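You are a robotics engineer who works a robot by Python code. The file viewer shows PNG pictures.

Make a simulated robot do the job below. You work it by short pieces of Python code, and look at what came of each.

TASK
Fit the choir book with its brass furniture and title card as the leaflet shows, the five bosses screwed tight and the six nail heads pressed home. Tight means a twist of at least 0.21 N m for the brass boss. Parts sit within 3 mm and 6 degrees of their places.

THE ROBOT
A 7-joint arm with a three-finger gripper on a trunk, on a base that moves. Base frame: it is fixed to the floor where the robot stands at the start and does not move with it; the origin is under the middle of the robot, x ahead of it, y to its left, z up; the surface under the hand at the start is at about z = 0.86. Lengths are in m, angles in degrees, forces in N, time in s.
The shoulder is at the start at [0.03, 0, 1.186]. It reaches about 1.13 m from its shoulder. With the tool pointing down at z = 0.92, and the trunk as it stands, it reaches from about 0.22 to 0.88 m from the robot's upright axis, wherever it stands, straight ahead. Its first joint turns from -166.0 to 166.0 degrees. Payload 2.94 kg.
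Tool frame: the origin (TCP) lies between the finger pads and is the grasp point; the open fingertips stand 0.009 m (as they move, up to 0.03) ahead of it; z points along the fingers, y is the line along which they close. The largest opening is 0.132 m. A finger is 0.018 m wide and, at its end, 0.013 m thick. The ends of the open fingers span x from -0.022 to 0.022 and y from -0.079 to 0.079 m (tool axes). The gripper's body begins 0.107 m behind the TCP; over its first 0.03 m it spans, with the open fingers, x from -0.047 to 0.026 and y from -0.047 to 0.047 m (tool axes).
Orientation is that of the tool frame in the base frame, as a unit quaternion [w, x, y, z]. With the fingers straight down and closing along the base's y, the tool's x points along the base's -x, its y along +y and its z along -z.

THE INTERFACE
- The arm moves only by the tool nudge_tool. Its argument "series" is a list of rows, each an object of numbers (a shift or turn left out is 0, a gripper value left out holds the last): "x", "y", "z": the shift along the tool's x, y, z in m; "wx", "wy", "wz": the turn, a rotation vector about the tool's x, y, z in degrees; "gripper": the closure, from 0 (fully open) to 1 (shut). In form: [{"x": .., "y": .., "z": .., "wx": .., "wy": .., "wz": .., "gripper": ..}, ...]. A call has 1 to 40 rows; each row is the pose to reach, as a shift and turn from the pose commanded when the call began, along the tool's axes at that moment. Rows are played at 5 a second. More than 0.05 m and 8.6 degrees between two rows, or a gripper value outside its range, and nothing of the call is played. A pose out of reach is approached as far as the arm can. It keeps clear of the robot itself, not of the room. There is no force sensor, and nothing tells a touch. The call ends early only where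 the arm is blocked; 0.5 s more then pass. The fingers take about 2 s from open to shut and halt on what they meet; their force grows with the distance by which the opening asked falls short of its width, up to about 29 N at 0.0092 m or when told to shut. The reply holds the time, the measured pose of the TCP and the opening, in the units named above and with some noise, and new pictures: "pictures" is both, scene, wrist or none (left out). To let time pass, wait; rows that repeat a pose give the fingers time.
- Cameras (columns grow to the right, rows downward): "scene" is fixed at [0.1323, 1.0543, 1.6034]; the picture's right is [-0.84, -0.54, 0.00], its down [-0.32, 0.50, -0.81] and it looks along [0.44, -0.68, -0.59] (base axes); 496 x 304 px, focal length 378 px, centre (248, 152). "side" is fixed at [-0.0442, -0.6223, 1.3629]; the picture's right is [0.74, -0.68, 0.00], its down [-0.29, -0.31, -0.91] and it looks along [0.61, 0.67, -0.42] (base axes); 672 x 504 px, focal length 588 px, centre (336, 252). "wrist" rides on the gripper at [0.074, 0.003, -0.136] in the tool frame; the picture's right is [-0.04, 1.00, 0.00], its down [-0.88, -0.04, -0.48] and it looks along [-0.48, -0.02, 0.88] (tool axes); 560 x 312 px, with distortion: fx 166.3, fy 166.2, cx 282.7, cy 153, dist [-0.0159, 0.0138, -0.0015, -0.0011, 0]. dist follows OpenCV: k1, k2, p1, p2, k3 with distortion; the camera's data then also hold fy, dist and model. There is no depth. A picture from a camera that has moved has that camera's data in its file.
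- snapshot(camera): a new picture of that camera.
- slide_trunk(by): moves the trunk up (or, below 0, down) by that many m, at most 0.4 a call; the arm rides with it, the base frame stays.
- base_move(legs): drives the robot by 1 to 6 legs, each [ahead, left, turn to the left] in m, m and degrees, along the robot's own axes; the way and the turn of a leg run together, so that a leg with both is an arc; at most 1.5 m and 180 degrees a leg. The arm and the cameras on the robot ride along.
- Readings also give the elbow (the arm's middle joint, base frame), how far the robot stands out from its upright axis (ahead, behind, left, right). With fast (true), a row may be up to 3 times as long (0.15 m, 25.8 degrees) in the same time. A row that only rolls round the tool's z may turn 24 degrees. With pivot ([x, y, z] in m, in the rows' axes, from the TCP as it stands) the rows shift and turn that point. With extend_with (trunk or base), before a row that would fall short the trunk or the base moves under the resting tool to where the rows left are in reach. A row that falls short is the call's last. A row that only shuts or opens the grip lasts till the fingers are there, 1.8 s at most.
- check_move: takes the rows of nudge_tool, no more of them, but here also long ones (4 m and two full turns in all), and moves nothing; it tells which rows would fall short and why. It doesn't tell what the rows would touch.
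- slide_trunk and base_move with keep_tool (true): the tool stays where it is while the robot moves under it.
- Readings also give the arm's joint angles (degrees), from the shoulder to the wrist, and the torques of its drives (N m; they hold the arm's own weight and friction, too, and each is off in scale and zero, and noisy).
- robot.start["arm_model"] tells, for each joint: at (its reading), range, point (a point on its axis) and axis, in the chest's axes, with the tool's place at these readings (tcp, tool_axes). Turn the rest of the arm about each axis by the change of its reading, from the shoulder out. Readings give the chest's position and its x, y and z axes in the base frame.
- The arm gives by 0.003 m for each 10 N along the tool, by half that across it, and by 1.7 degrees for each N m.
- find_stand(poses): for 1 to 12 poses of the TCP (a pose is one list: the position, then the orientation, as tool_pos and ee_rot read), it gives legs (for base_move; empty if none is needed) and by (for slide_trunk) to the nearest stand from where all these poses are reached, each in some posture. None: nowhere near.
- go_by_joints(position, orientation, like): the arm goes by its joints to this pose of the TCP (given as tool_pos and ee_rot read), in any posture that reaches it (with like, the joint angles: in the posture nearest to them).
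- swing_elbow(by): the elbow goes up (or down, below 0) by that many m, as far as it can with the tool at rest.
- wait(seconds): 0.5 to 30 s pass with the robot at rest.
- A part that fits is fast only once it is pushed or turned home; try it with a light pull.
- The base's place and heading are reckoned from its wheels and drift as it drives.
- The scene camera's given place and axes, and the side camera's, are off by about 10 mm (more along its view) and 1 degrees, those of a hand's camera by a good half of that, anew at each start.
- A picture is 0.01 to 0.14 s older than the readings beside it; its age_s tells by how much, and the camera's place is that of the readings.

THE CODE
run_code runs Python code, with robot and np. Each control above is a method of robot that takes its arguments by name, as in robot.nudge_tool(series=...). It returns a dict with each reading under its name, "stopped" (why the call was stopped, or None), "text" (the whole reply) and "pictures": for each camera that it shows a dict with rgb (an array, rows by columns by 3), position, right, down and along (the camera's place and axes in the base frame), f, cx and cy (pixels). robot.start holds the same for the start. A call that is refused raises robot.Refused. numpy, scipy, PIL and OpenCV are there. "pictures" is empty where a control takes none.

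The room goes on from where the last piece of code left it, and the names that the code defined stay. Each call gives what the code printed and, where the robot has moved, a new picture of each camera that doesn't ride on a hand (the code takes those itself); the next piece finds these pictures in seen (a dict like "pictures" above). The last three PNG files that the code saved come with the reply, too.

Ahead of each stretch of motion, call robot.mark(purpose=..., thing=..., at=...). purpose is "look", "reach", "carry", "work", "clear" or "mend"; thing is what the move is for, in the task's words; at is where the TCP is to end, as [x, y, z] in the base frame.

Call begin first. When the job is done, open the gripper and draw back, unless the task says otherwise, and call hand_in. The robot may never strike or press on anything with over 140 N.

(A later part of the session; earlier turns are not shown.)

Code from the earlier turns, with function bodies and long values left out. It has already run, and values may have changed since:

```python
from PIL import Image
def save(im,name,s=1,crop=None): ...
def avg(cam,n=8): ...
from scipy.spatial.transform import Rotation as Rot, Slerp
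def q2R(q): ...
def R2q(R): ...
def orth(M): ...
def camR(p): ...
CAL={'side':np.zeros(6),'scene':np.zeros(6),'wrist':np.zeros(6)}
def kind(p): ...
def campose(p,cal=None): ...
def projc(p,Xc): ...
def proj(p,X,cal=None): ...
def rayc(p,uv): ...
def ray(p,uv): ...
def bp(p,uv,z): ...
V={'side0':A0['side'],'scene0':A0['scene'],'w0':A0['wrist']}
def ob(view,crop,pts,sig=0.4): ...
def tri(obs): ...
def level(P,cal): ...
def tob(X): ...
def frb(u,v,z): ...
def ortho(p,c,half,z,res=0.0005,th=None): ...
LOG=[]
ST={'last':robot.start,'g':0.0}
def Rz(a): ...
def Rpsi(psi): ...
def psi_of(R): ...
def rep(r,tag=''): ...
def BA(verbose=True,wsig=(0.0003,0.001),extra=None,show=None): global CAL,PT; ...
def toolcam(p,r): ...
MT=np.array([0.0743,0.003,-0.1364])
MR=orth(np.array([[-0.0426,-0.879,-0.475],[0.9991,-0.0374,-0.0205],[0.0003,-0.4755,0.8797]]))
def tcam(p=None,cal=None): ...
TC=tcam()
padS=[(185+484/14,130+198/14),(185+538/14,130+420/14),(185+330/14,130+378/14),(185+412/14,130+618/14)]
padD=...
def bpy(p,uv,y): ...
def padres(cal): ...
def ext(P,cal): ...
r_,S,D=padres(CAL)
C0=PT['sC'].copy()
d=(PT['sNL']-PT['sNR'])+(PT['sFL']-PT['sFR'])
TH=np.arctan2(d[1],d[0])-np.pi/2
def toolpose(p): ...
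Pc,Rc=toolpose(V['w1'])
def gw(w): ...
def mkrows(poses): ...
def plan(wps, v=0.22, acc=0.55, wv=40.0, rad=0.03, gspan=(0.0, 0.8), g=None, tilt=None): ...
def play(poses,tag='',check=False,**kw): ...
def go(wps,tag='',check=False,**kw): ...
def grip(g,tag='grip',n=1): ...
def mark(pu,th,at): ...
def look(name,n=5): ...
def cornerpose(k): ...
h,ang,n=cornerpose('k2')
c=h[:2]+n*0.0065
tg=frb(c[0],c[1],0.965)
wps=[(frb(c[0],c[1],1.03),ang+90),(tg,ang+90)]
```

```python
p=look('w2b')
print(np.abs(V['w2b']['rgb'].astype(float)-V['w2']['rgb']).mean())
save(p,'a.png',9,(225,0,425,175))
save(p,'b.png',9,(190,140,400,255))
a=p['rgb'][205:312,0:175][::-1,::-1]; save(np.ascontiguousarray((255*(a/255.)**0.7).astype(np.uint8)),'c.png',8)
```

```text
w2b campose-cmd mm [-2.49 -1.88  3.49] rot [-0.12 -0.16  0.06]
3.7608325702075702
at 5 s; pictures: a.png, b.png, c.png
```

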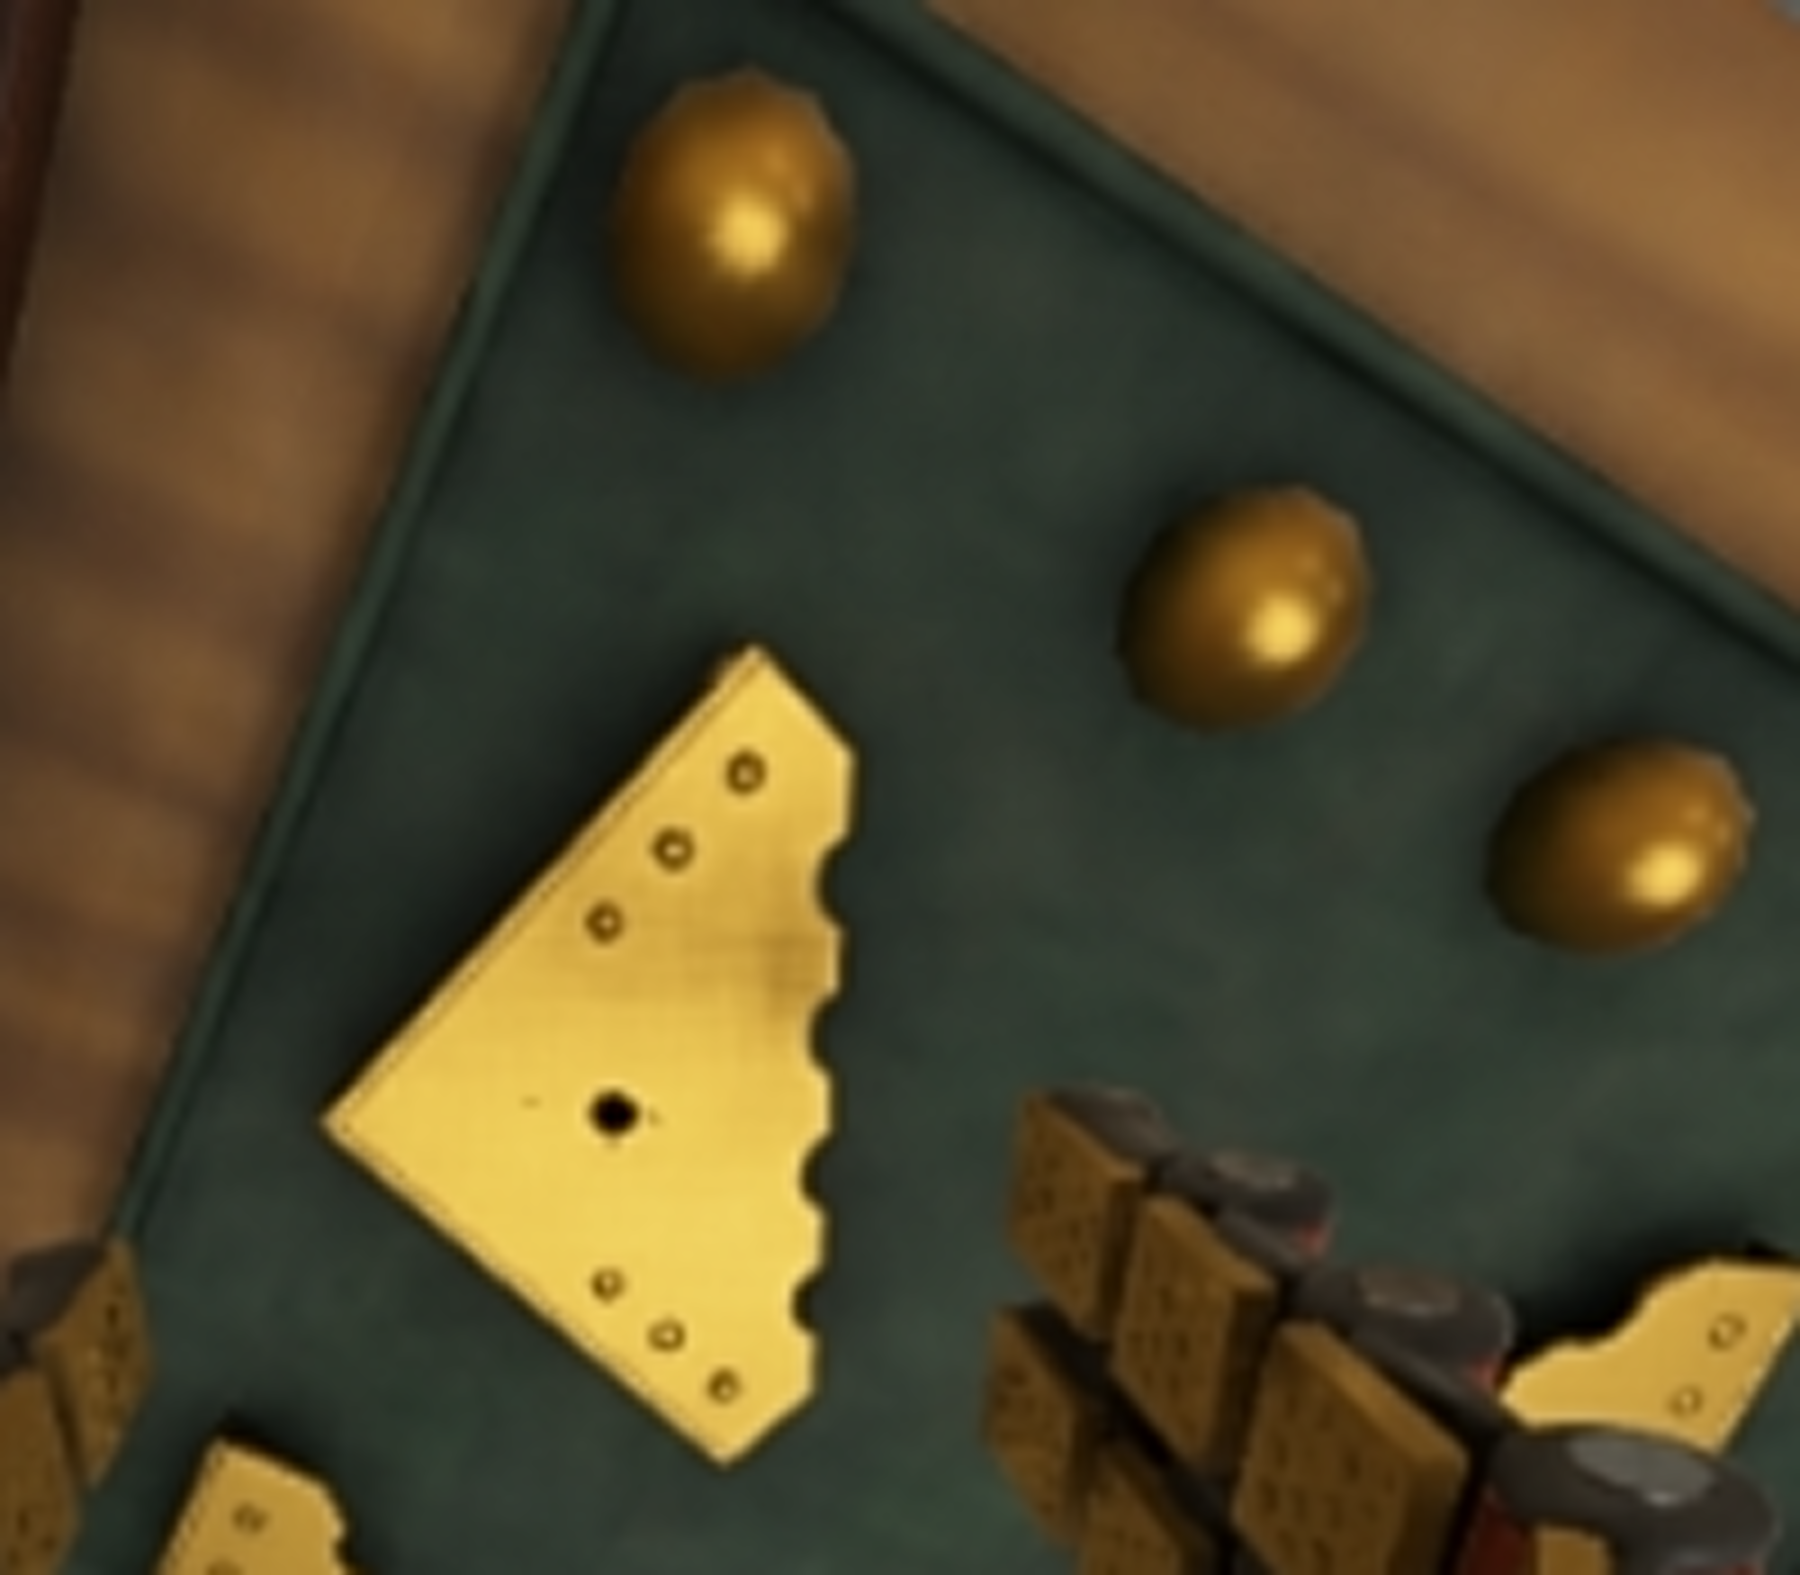

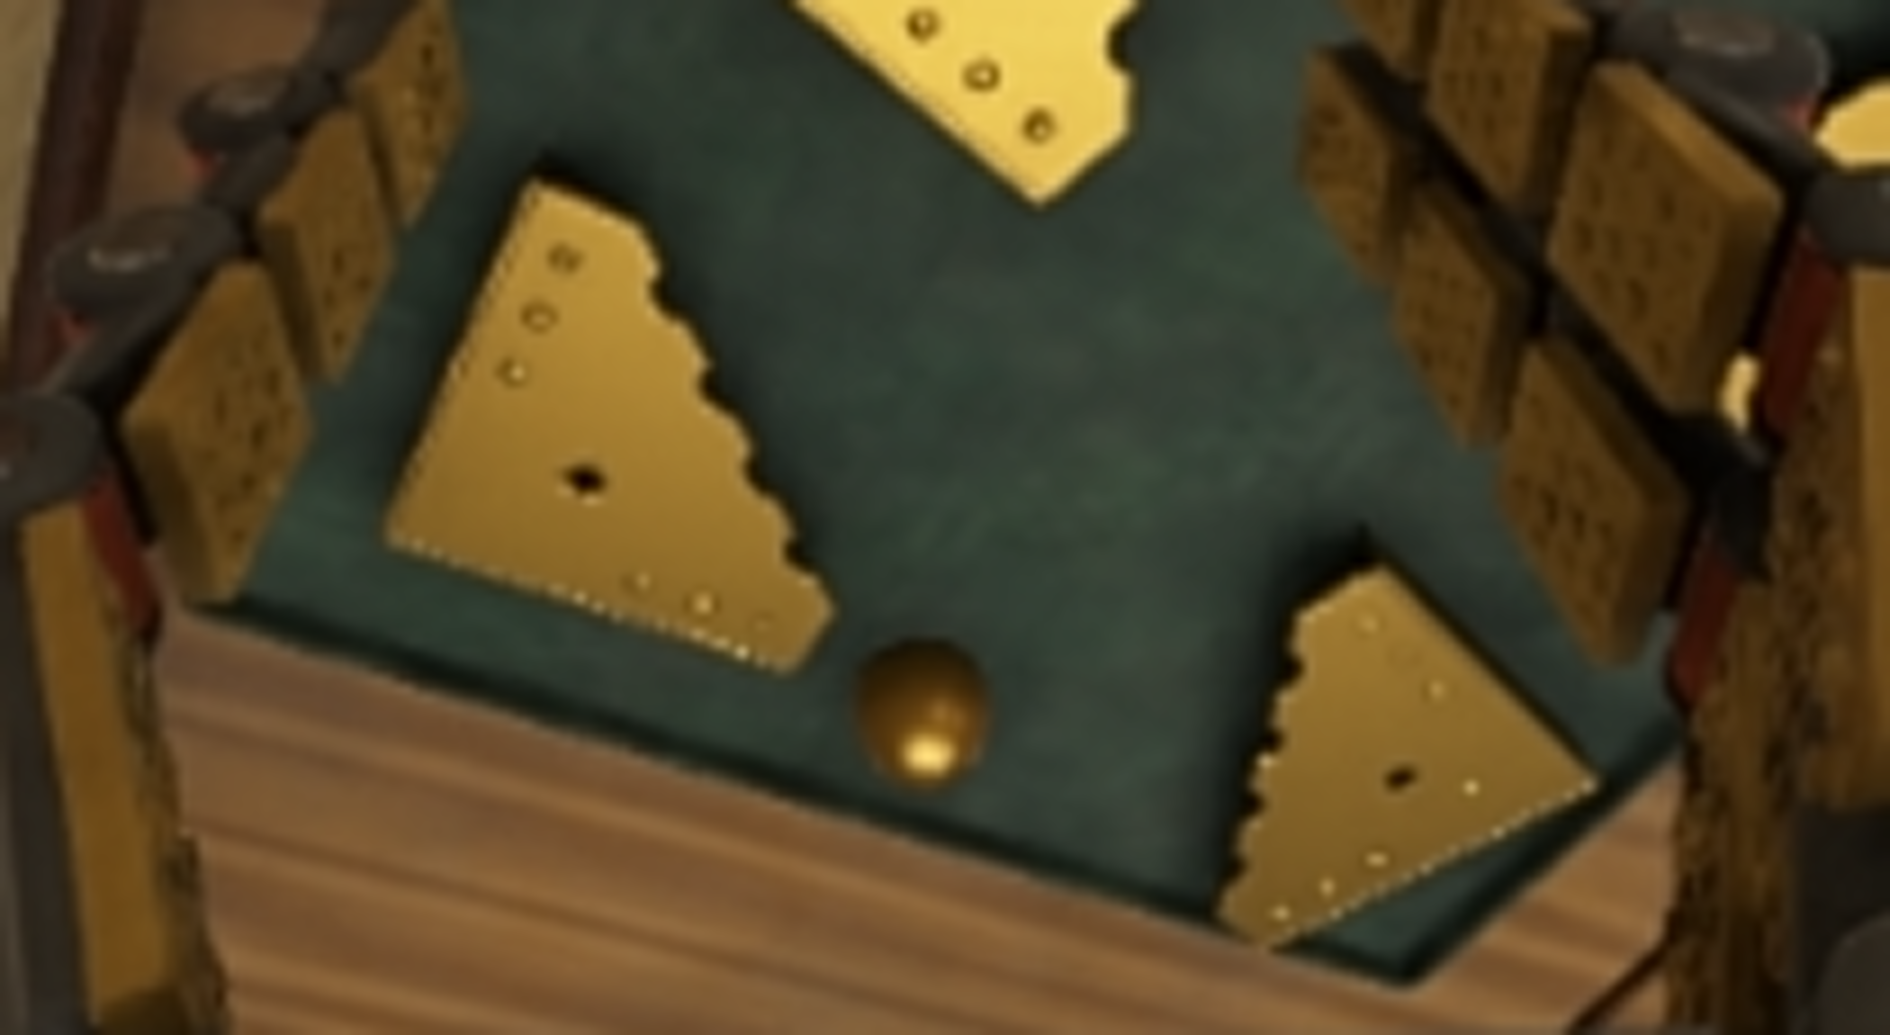

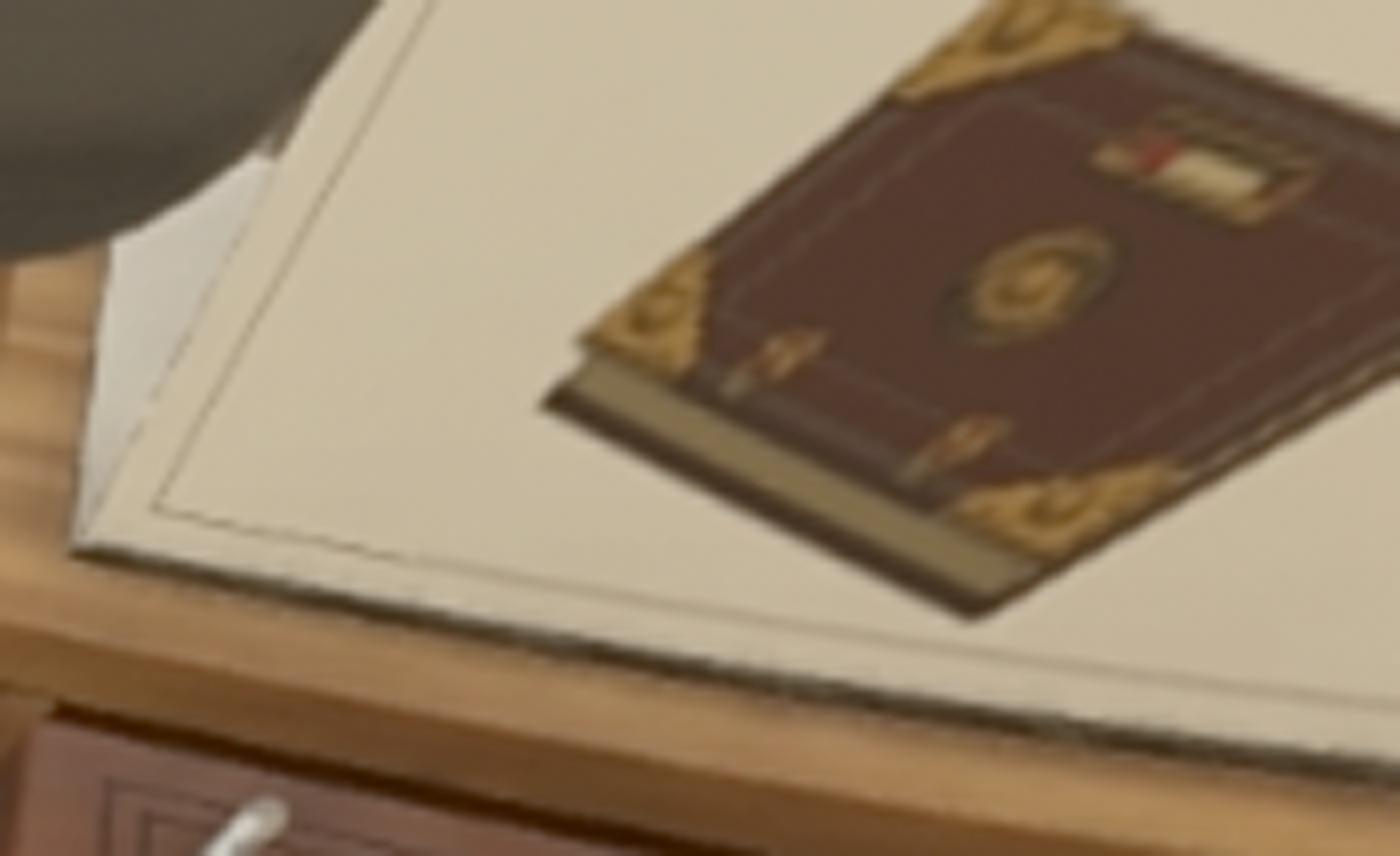

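```python
del V['w2']; V['w2']=V.pop('w2b')
ob('w2',(225,0,9),dict(k2=(613,1113),k2t=(316,1121),k2a=(756,641),k2b=(724,1471),k2r1=(746,773),k2r2=(673,849),k2r3=(604,922),k2r4=(607,1283),k2r5=(666,1335),k2r6=(723,1386),k4r1=(1726,1331),k4r2=(1686,1401)),0.25)
ob('w2',(225,0,9),dict(B1=(733,226),B2=(1244,608),B3=(1618,844)),0.8)
ob('w2',(190,140,9),dict(k1=(583,479),k1t=(380,541),k1a=(533,176),k1b=(789,675),k3=(1400,777),k3t=(1603,785),k3b=(1380,564),k3a=(1264,953),B5=(922,713),k1r1=(565,258),k1r2=(538,316),k1r3=(513,371)),0.3)
ob('w1',(300,15,10),dict(k2r1=(423,532),k2r2=(394,597),k2r3=(367,659),k2r4=(440,888),k2r5=(489,904),k2r6=(539,920),k4r1=(1261,570),k4r2=(1254,632),k1r1=(254,1141),k1r2=(248,1191),k1r3=(241,1240)),0.3)
ob('scene0',(40,145,9),dict(k3a=(266,403)),0.8)
ob('w2',(0,0,3),dict(iFL=(371,541),bFL=(510,667),sFL=(435,621)),0.5)
s=BA(extra=ext,wsig=(0.0009,0.002),show=['s','k','b','t','B'])
def tipz(uS,uD,w):
    S=np.array([bpy(TC,uv,-w/2) for uv in uS]);D=np.array([bpy(TC,uv,w/2) for uv in uD]); print(np.round(S*1000,1),np.round(D*1000,1))
f=lambda L,c:[(c[0]+a/c[2],c[1]+b/c[2]) for a,b in L]
tipz(f([(129,1240),(153,1372)],(225,0,9)),f([(1024,1098),(1001,1222),(995,1312),(978,1425)],(225,0,9)),0.1)
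```

```text
side [-0.0015  0.0062 -0.0047  0.0102  0.0102  0.0085] [0.0054 0.0033 0.0064 0.0018 0.0037 0.0023]
scene [-0.0046 -0.0133  0.0056 -0.0037  0.011   0.0084] [0.004  0.0032 0.0046 0.0025 0.0037 0.0028]
wrist [-0.0074  0.0003  0.0006 -0.0003  0.0099  0.001 ] [0.0005 0.0007 0.0009 0.0026 0.0029 0.0034]
w0 [ 4.1 -4.1  0.1 -1.4 -0.4 -9.8]
w1 [-0.5  0.3 -0.1  1.1  0.1  0.3]
w2 [ 0.4 -0.2  0.  -0.2 -0.2  0.5]
B1 [-0.1247  0.3004  0.8754] [1.1 1.1 2.7] []
B2 [-0.1137  0.3841  0.8753] [1.2 1.4 2.6] []
B3 [-0.1084  0.454   0.8761] [1.4 1.6 2.3] []
B4 [-0.1043  0.564   0.876 ] [1.7 2.  2.3] []
B5 [0.1674 0.412  0.8757] [2.3 1.4 2.4] []
bFL [0.159  0.2185 0.9461] [1.9 1.3 2. ] [('side0', [1.3, -0.4]), ('w1', [-0.2, -0.9]), ('w2', [1.0, -0.5])]
bNL [-0.1548  0.2169  0.9457] [1.1 1.3 2. ] [('side0', [0.1, -0.9]), ('scene0', [-0.8, 0.8])]
bNR [-0.1536 -0.2166  0.9456] [2.2 2.5 2. ] []
cFR [ 0.1515 -0.5081  0.8772] [3.3 4.1 2.4] [('w0', [0.1, -0.7])]
cNL [ 0.1069 -0.3854  0.8765] [2.8 3.5 2.4] [('scene0', [-0.2, -0.7])]
iFL [0.1046 0.1611 0.9457] [1.5 1.2 1.9] [('side0', [-0.9, 0.1])]
k1 [0.125  0.3206 0.8808] [1.9 1.1 2.5] []
k1a [0.0634 0.2915 0.8787] [1.6 0.9 2.8] []
k1b [0.1558 0.3765 0.8863] [2.8 1.4 3.2] []
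k1r1 [0.0748 0.3015 0.8826] [2.1 1.  3.4] []
k1r2 [0.089  0.3008 0.8825] [2.2 1.  3.2] []
k1r3 [0.1038 0.3002 0.8813] [2.3 1.  3.2] []
k1t [0.1568 0.2877 0.88  ] [2.2 1.1 2.7] []
k2 [-0.017   0.3317  0.8805] [1.2 0.9 2.7] []
k2a [-0.0847  0.3228  0.8802] [1.  1.  2.7] []
k2b [0.035 0.376 0.882] [1.6 1.1 2.8] []
k2r1 [-0.0692  0.3292  0.8796] [1.2 1.4 5.9] []
k2r2 [-0.0561  0.3238  0.8804] [1.3 1.2 5.3] []
k2r3 [-0.0433  0.3186  0.8819] [1.3 1.  4.8] []
k2r4 [0.0104 0.3428 0.8798] [2.  1.1 4.4] []
k2r5 [0.0147 0.3553 0.8816] [2.1 1.2 4.3] []
k2r6 [0.0185 0.3673 0.8846] [2.3 1.4 4.3] []
k2t [0.001  0.2893 0.8817] [1.2 0.8 2.7] []
k3 [0.1426 0.5196 0.8802] [2.6 1.9 2.6] []
k3a [0.2087 0.5219 0.8823] [3.6 2.1 3. ] []
k3b [0.0862 0.4778 0.8815] [2.  1.6 2.5] []
k3t [0.1263 0.5621 0.8821] [2.4 2.  2.5] []
k4 [-0.0017  0.5135  0.8815] [1.7 1.8 2.5] []
k4a [-0.068   0.5297  0.8814] [1.6 1.9 2.5] []
k4b [0.0466 0.4648 0.8827] [1.8 1.6 2.7] []
k4r1 [-0.0525  0.523   0.88  ] [2.1 3.6 4.3] []
k4r2 [-0.0395  0.5253  0.8812] [2.3 3.6 4.3] []
k4t [0.0213 0.5539 0.8822] [1.9 2.  2.5] []
sC [-0.0008  0.0001  0.9522] [1.4 1.6 2. ] []
sFL [0.1329 0.1891 0.9522] [1.6 1.2 1.9] []
sFR [ 0.1331 -0.188   0.9523] [2.2 2.6 2. ] []
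sNL [-0.1259  0.1884  0.9522] [1.  1.1 2. ] []
sNR [-0.1251 -0.189   0.9525] [2.  2.4 2. ] []
tNR [-0.1541 -0.2198  0.8661] [2.3 2.7 2.5] [('w0', [0.8, -0.4])]
[[  8.4 -50.   21.6]
 [ -8.8 -50.   21.9]] [[ 21.2  50.   21.1]
 [  5.6  50.   23.6]
 [ -5.1  50.   21.8]
 [-21.1  50.   22.8]]
at 5 s; pictures: none, as the robot has not moved
```

```python
def ext_tip(w):
    off=w/2-0.0196; return 0.030-(0.062-np.sqrt(0.062**2-off**2))
def truetool(p):
    R,t=campose(p); Rt,tt=campose(TC); Rw=R@Rt.T; return t-Rw@tt,Rw
OFF=np.array([-0.0018,-0.0023,0.0025])
h,ang,n=cornerpose('k2'); print(h,ang)
c=h[:2]+n*0.0062
tg=frb(c[0],c[1],0.9025)
go([(tg-OFF,ang+90)],'down k2',g=gw(0.092),v=0.12,acc=0.3)
look('w3'); save(V['w3'],'a.png',7,(170,10,420,230))
```

```text
[-0.017   0.3317  0.8805] -66.05579341677233
down k2 t=6.9 book=[-0.0148  0.3265  0.8995] psi=23.71 w=0.0911 stop=None err_mm=[-1.9 -1.7 -0.5] rot=[-0.11 -0.01 -0.23]
   q [-37.6, 26.0, 27.3, 92.2, -0.1, 34.1, 13.6] tq [-1.42, -19.72, -26.17, -9.01, 0.5, -0.05, 0.04]
w3 campose-cmd mm [-3.11 -0.02 -1.32] rot [-0.09 -0.07 -0.12]
at 7 s; pictures: scene, side, a.png
```

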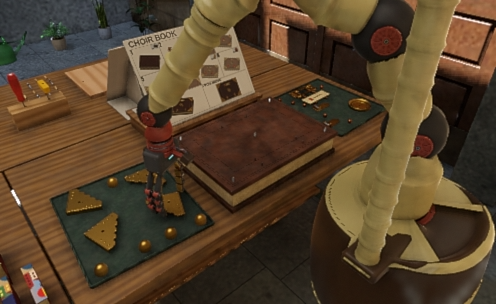

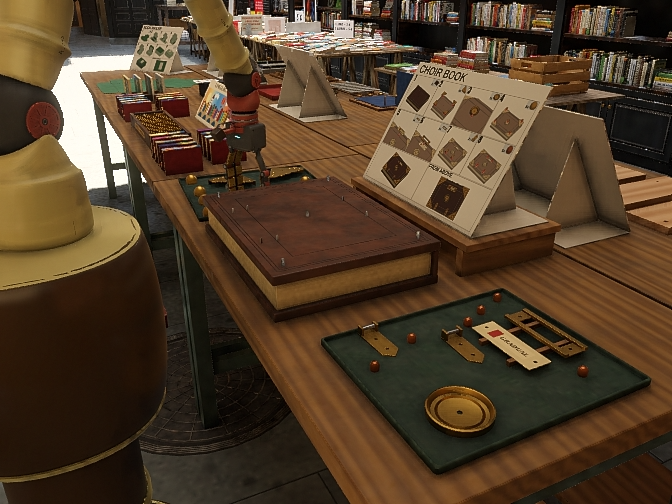

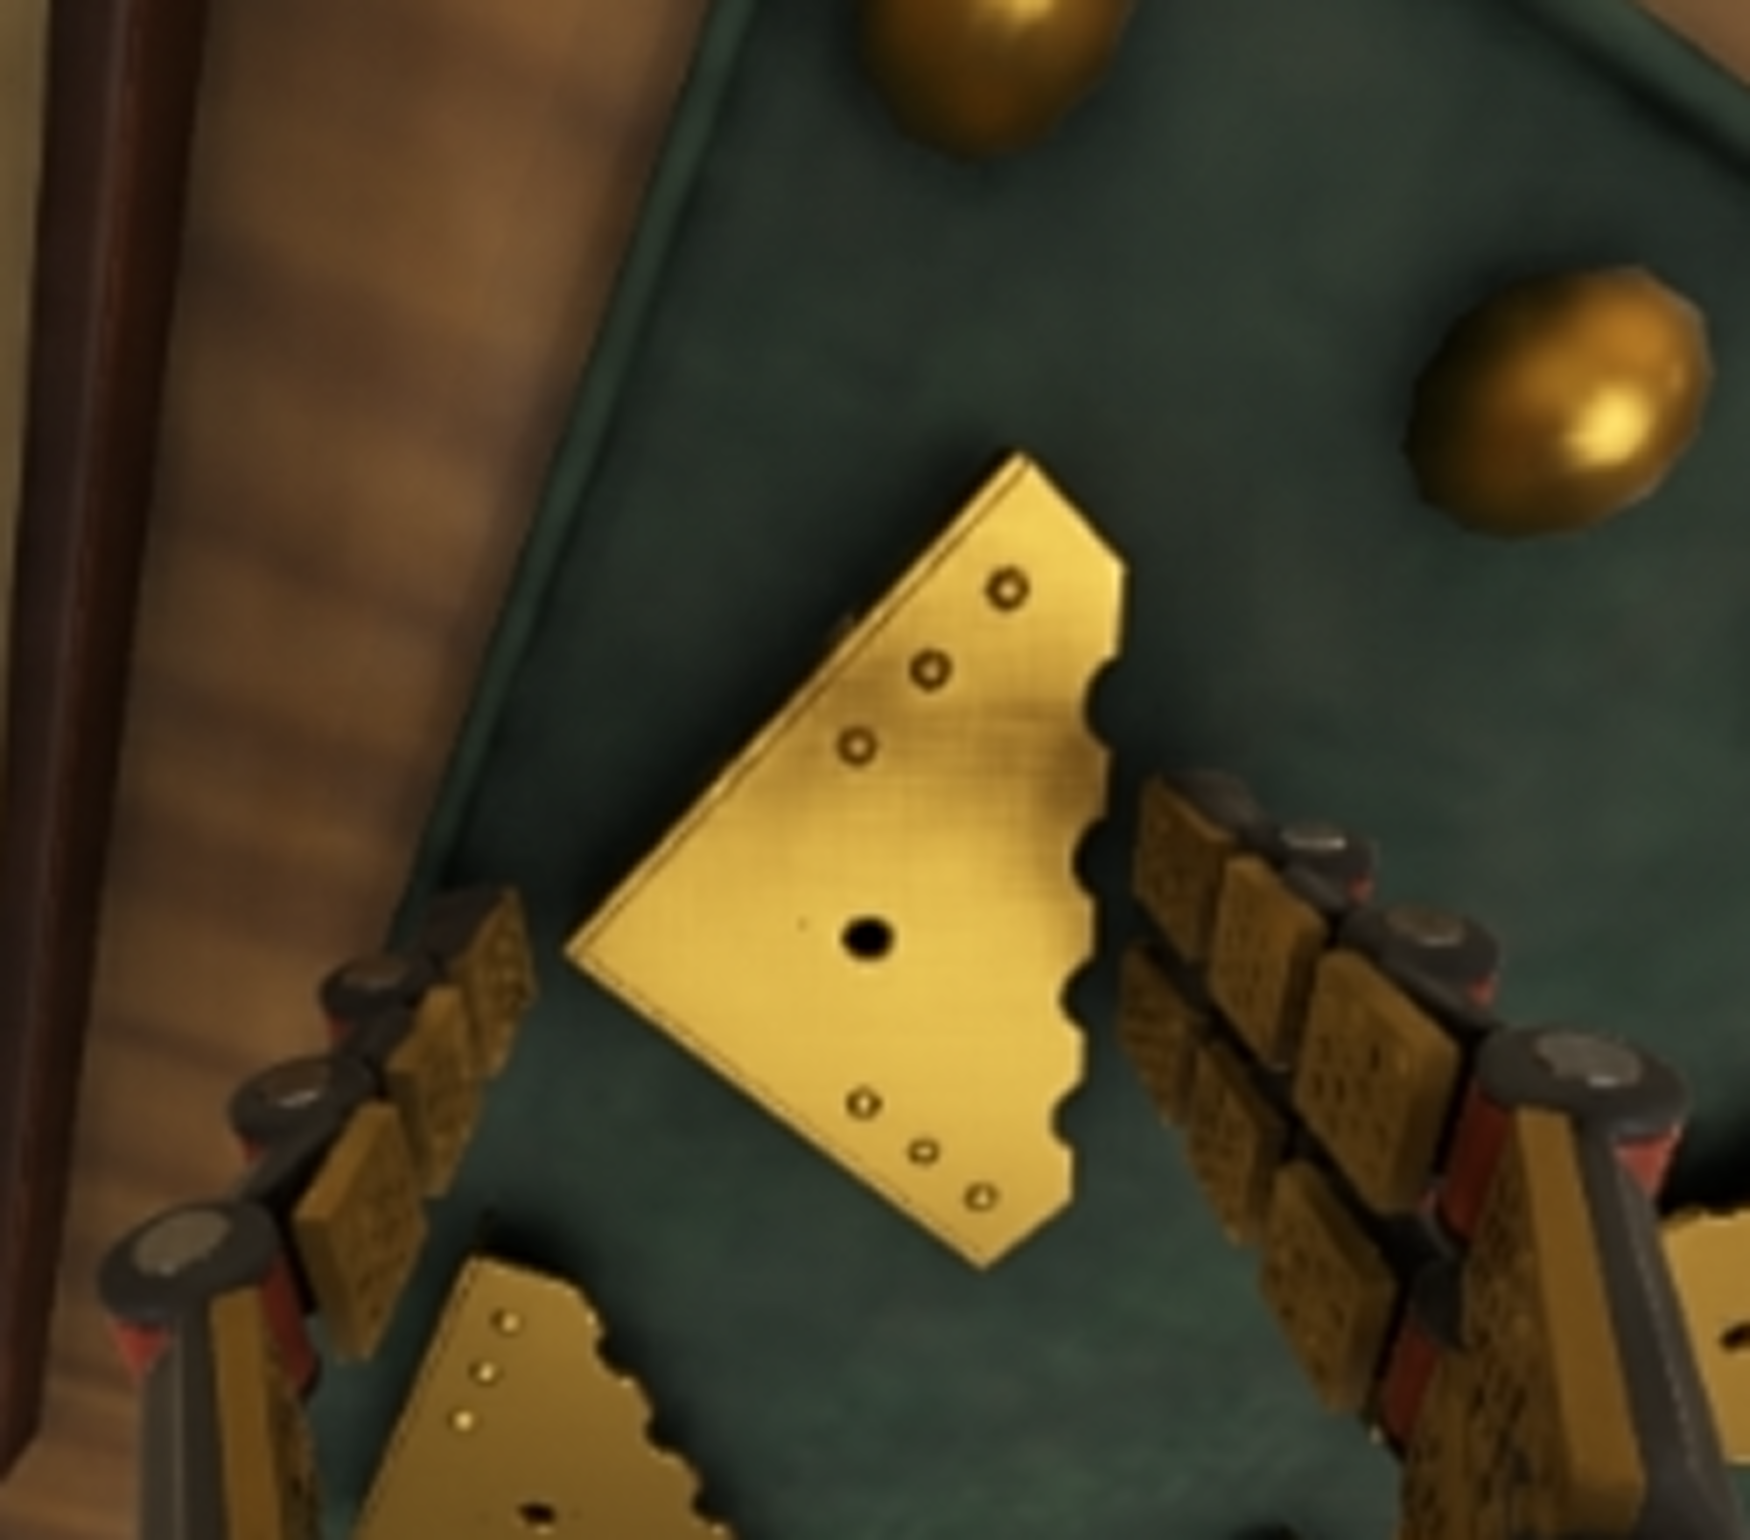

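```python
def fuse(p,r=None):
    if p.get('fused'): return
    r=r or p['read']; P,R=toolpose(p); p['camP']=P
    P=0.5*(P+np.array(r['tool_pos'])); R=orth(R+q2R(r['ee_rot']))
    p['position']=P+R@MT; p['R0']=R@MR; p['fused']=True
fuse(V['w0'],robot.start); fuse(V['w1'],LOG[0][1]); fuse(V['w2']); fuse(V['w3'])
ob('w3',(170,10,7),dict(k2=(867,938),k2t=(561,950),k2a=(1022,447),k2b=(982,1273),k2r1=(1007,588),k2r2=(930,669),k2r3=(857,746),k2r4=(863,1103),k2r5=(923,1150),k2r6=(981,1196),k1a=(475,1256),k1r1=(508,1322),k1r2=(485,1371),k1r3=(463,1419),k1=(538,1514)),0.25)
def level2(P,cal):
    r=[]
    for g,sg in [([k+s_ for k in ['k1','k2','k3','k4'] for s_ in ['','t','a','b']],0.0006),([k+'r%d'%i for k in ['k1','k2','k4'] for i in range(1,7)],0.0006)]:
        z=np.array([P[n][2] for n in g if n in P]); r+=list((z-z.mean())/sg)
    return r
def ext(P,cal): return level(P,cal)+padres(cal)[0]+level2(P,cal)
s=BA(extra=ext,wsig=(0.0007,0.0015),show=['s','k2','t'])
P,R=truetool(V['w3']); print('true-cmd',(P-ST['P'])*1000)
for n in ['k2','k2t','k2a','k2b']: print(n,R.T@(PT[n]-P)*1000)
tipz(f([(517,887),(537,993)],(170,10,7)),f([(1145,780),(1128,880),(1125,950),(1113,1030)],(170,10,7)),0.092); print(ext_tip(0.092))
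```

```text
side [-0.0004  0.0098 -0.0136  0.0101  0.0106  0.0085] [0.005  0.0028 0.0051 0.0018 0.0034 0.0023]
scene [-0.0037 -0.0121 -0.0013 -0.004   0.0109  0.0085] [0.0038 0.003  0.0034 0.0023 0.0035 0.0026]
wrist [-0.0074  0.0003  0.0007 -0.0006  0.0098  0.0015] [0.0005 0.0007 0.0009 0.0022 0.0025 0.0032]
w0 [ 1.5 -6.2  0.4 -0.7 -0.5 -9.5]
w1 [-0.2  0.2 -0.3  0.2 -0.1  0.4]
w2 [ 0.1  0.5 -0.3  0.2  0.4  0.5]
w3 [ 0.1 -0.6  0.4 -0.1 -0.2 -0.5]
bFL [0.1608 0.2183 0.9434] [1.6 1.1 1.6] [('side0', [1.3, -0.4]), ('w1', [-0.1, -0.9]), ('w2', [0.9, -0.4])]
bNL [-0.1555  0.2167  0.9431] [0.8 1.2 1.6] [('side0', [0.1, -0.9]), ('scene0', [-0.8, 0.8])]
cFR [ 0.1529 -0.5138  0.874 ] [3.1 3.2 1.9] [('w0', [0.2, -0.7])]
cNL [ 0.1081 -0.3901  0.8734] [2.6 2.7 1.9] [('scene0', [-0.2, -0.7])]
iFL [0.106  0.1606 0.943 ] [1.2 1.  1.5] [('side0', [-0.8, 0.1])]
k2 [-0.0167  0.3322  0.878 ] [0.8 0.6 1.7] []
k2a [-0.0848  0.3235  0.878 ] [0.7 0.7 1.7] []
k2b [0.0361 0.3772 0.8781] [1.  0.7 1.6] []
k2r1 [-0.0692  0.3294  0.878 ] [0.7 0.7 1.7] []
k2r2 [-0.0561  0.3243  0.878 ] [0.7 0.7 1.7] []
k2r3 [-0.043   0.3193  0.878 ] [0.7 0.6 1.7] []
k2r4 [0.0106 0.3432 0.878 ] [0.9 0.7 1.7] []
k2r5 [0.0156 0.3563 0.878 ] [1.  0.7 1.7] []
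k2r6 [0.0207 0.3695 0.8781] [1.  0.7 1.7] []
k2t [0.0018 0.29   0.8781] [0.8 0.6 1.6] []
sC [-0.0004 -0.0017  0.9496] [1.3 1.3 1.6] []
sFL [0.1345 0.1887 0.9496] [1.3 1.  1.5] []
sFR [ 0.1345 -0.1913  0.9497] [2.  2.  1.6] []
sNL [-0.1264  0.188   0.9496] [0.8 0.9 1.6] []
sNR [-0.1256 -0.1922  0.9499] [1.8 1.9 1.6] []
tNR [-0.1549 -0.2232  0.8629] [2.  2.2 2. ] [('w0', [0.8, -0.5])]
true-cmd [-2.3885 -1.5507 -0.5386]
k2 [-0.9406  5.8142 21.4185]
k2t [ -0.8562 -40.2549  21.4249]
k2a [64.8854 25.2224 21.3484]
k2b [-67.4132  25.7324  21.3613]
[[  8.1 -46.   24.8]
 [-10.6 -46.   26.4]] [[ 20.7  46.   24.9]
 [  4.1  46.   27.8]
 [ -6.7  46.   25.6]
 [-22.   46.   27.2]]
0.024098484828023653
at 7 s; pictures: none, as the robot has not moved
```

```python
grip(gw(0.072),'close k2')
look('w4'); save(V['w4'],'a.png',7,(190,50,400,220))
```

```text
close k2 t=7.9 book=[-0.0144  0.3267  0.8997] psi=23.71 w=0.0796 stop=None err_mm=[-1.5 -1.6 -0.3] rot=[-0.12  0.11 -0.23]
   q [-37.5, 26.1, 27.2, 92.1, -0.1, 34.3, 13.5] tq [-1.59, -18.78, -26.41, -9.55, 0.53, 0.34, 0.06]
w4 campose-cmd mm [-2.77  0.01 -1.1 ] rot [-0.08 -0.   -0.12]
at 8 s; pictures: scene, side, a.png
```

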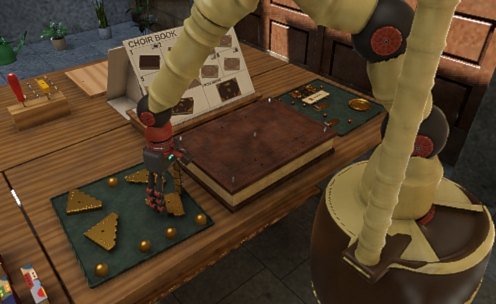

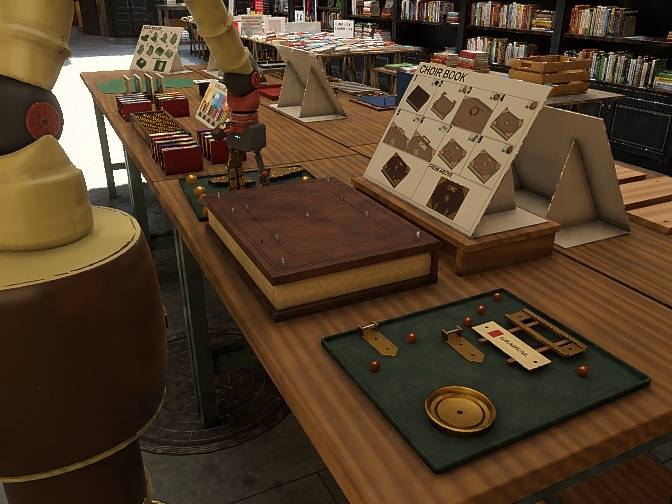

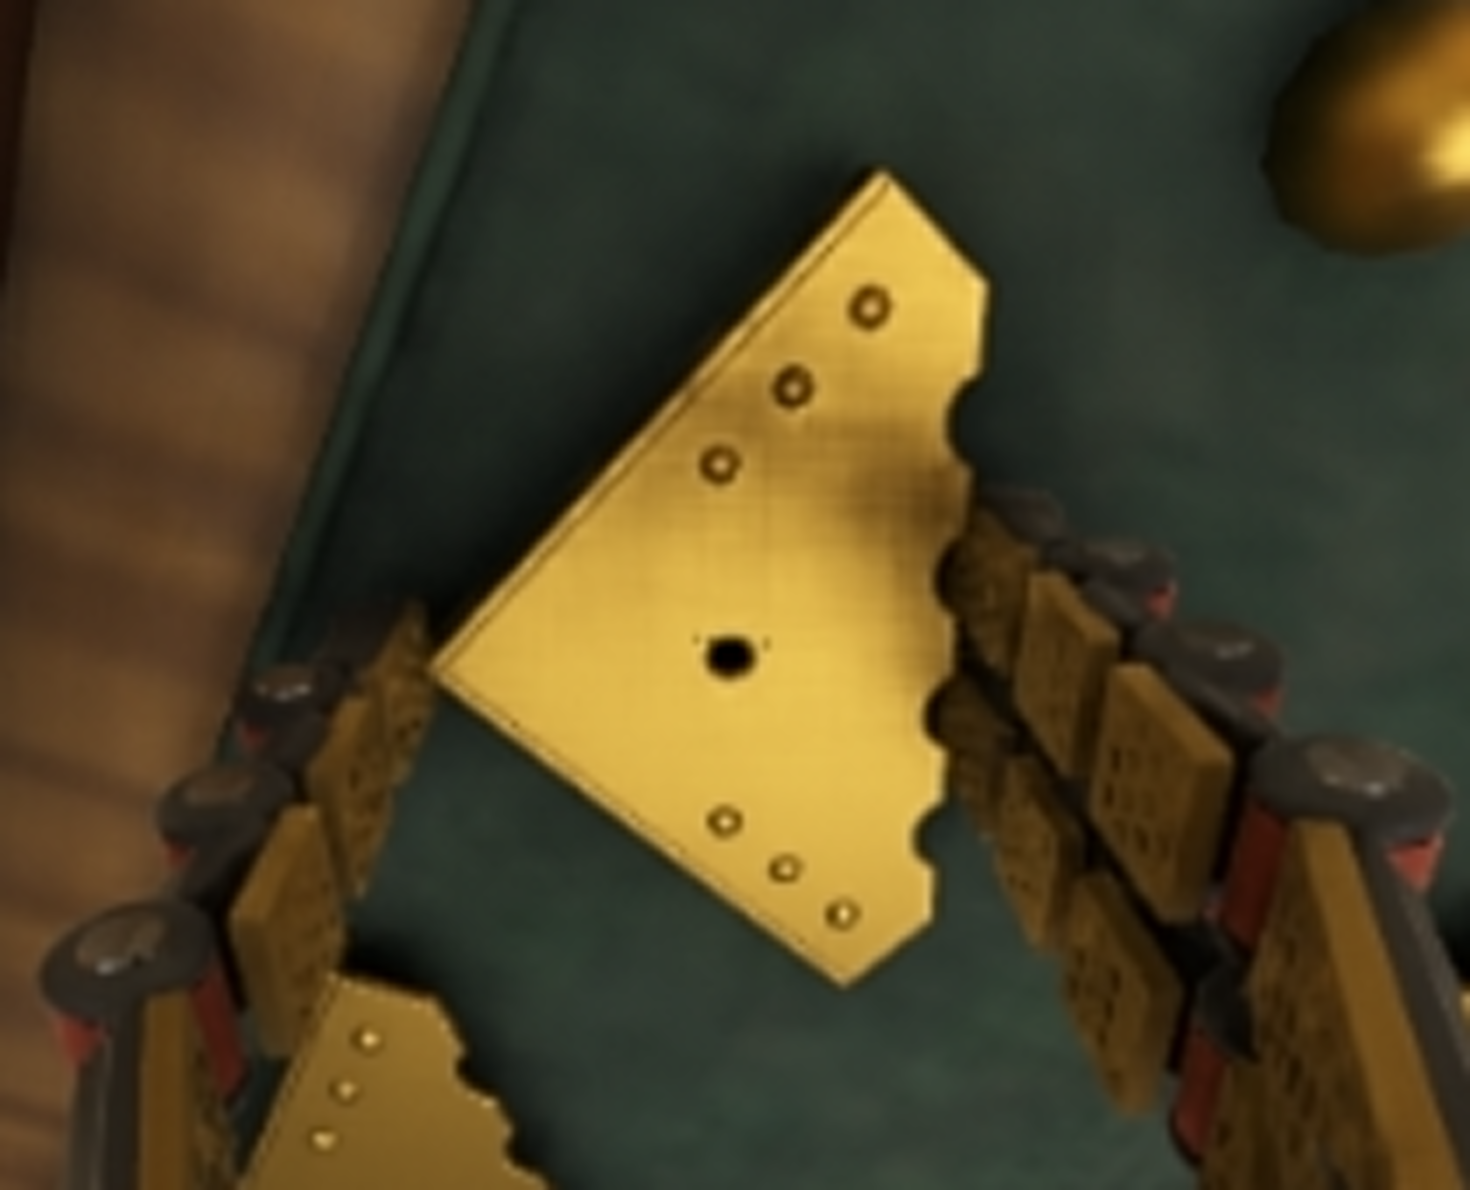

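```python
fuse(V['w4'])
OFF=np.array([-0.0021,-0.0013,0.0])
def tcp_for(X,hold,psi,z):
    R=Rpsi(psi); P=np.array([X[0],X[1],0])-R@np.array([hold[0],hold[1],0]); P[2]=z; return P
tg=tcp_for(PT['sNR'],(-0.0009,0.0060),-45,0.997)-OFF
mark('carry','brass corner piece',tg-[0,0,0.027])
up=ST['P'].copy(); up[2]=1.03; ov=tg.copy(); ov[2]=1.03
go([(up,ST['psi']),(ov,-45),(tg,-45)],'carry k2',rad=0.05,v=0.2,acc=0.4)
look('w5'); fuse(V['w5']); save(V['w5'],'a.png',3)
S5=avg('side',4); save(S5,'b.png',9,(220,160,380,310))
```

```text
carry k2 t=13.3 book=[-0.131  -0.1978  0.9952] psi=-45.11 w=0.0796 stop=None err_mm=[-3.1 -3.  -1.8] rot=[ 0.1  -0.06 -0.11]
   q [26.9, -4.1, 31.1, 120.1, 0.4, 32.7, 17.6] tq [-1.1, -10.64, -22.33, -9.65, 0.56, 0.18, 0.06]
w5 campose-cmd mm [-2.65 -1.73 -0.76] rot [ 0.16 -0.06 -0.12]
at 13 s; pictures: scene, side, a.png, b.png
```

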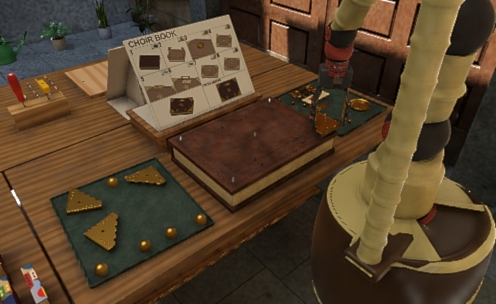

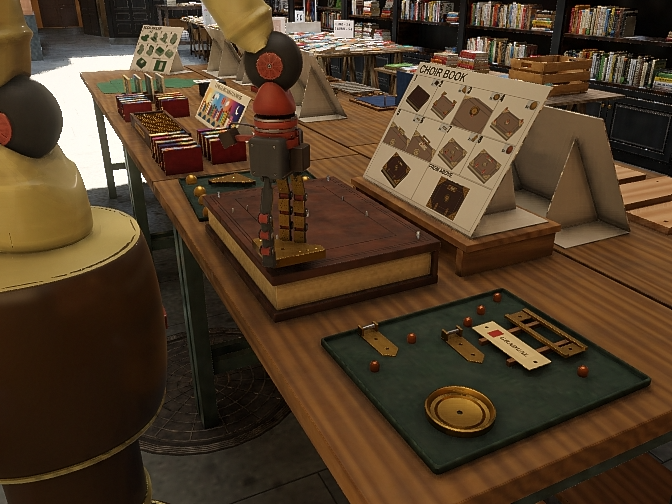

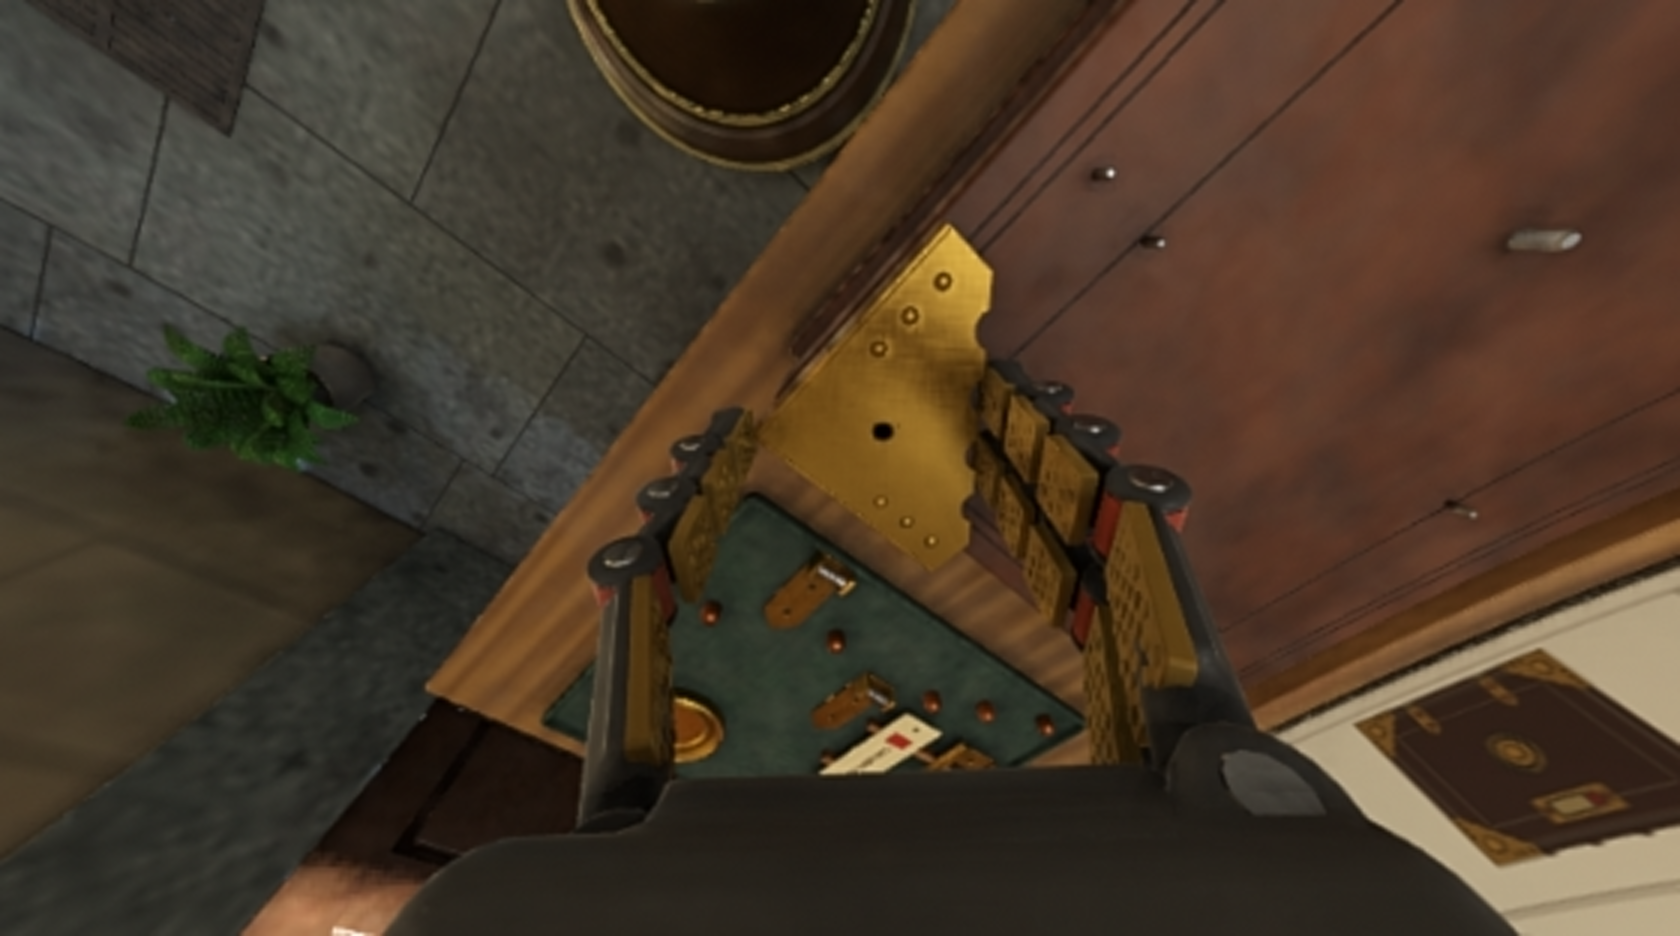

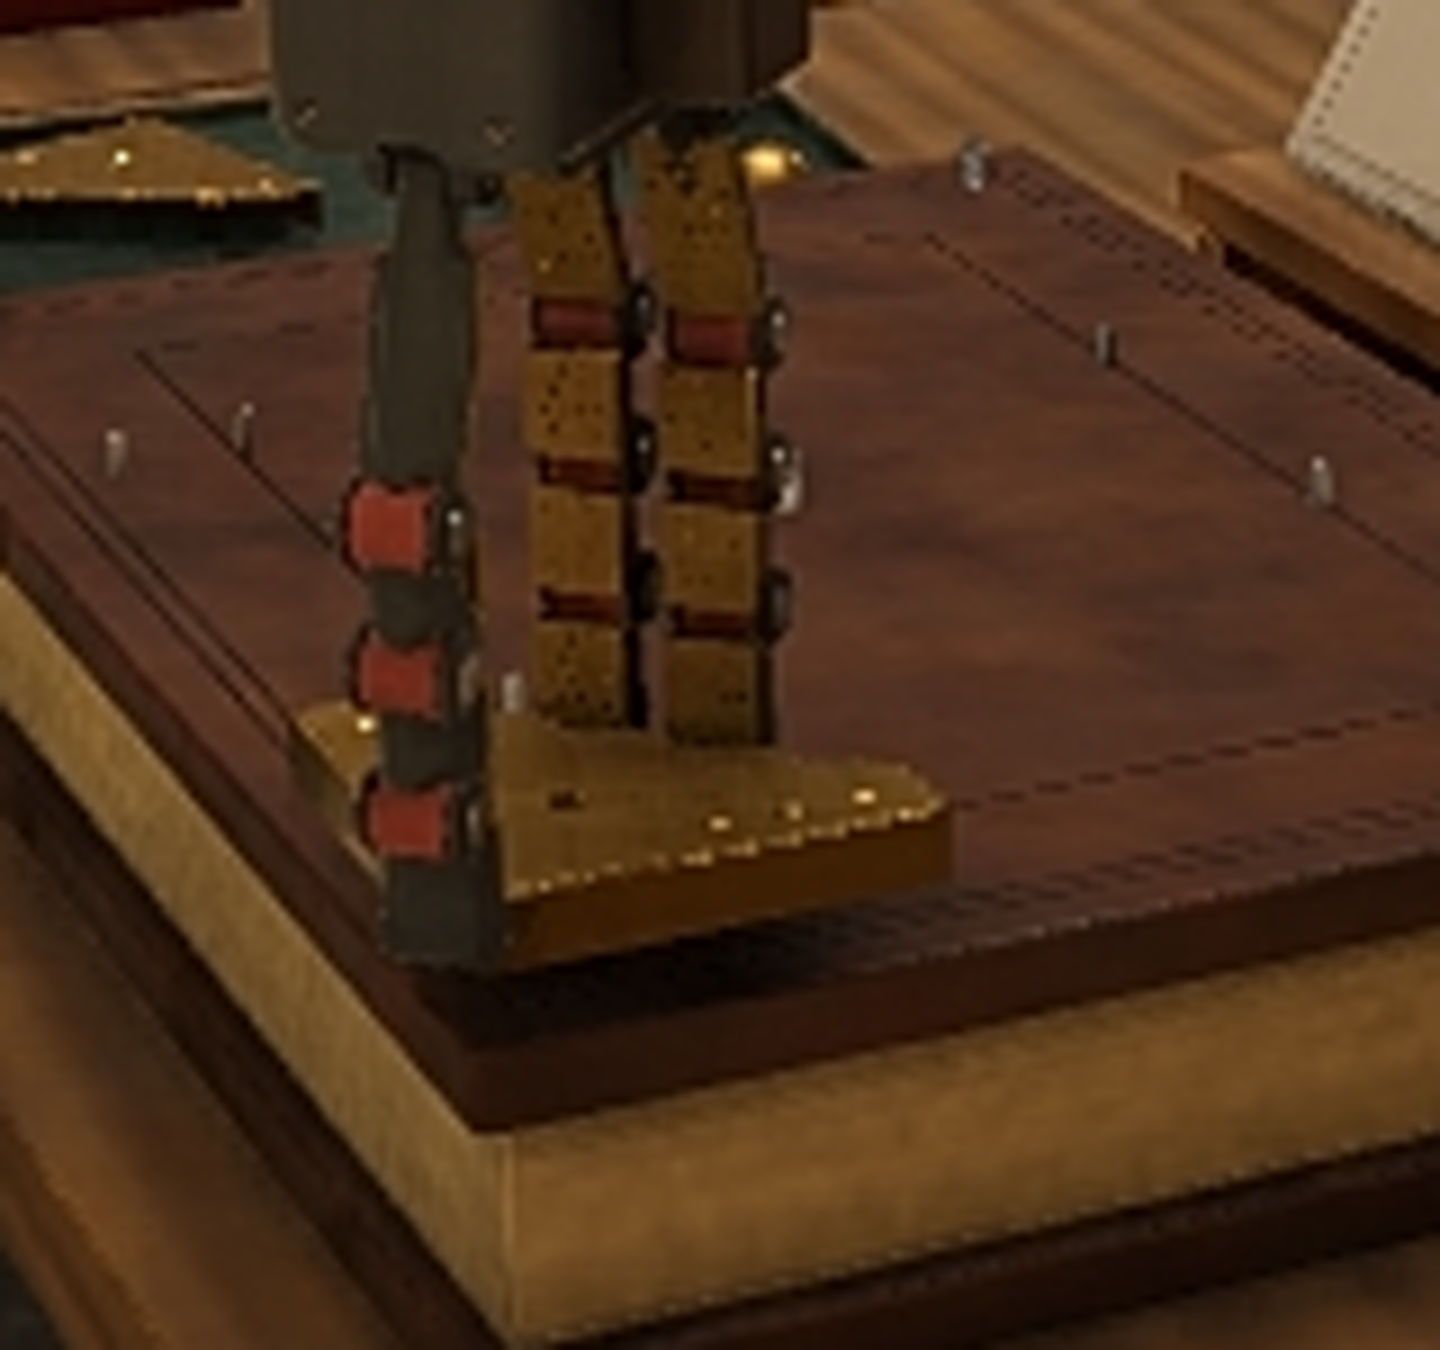

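```python
def gam(a,g=0.7): return (255*(a/255.)**g).astype(np.uint8)
save(gam(V['w5']['rgb']),'a.png',7,(300,0,560,240))
save(gam(V['w5']['rgb']),'b.png',9,(205,65,385,265))
im,_=ortho(V['w1'],frb(0,0,0),(0.17,0.23),0.943,0.00025); Image.fromarray(gam(im)).save('c.png')
```

```text
at 13 s; pictures: a.png, b.png, c.png
```

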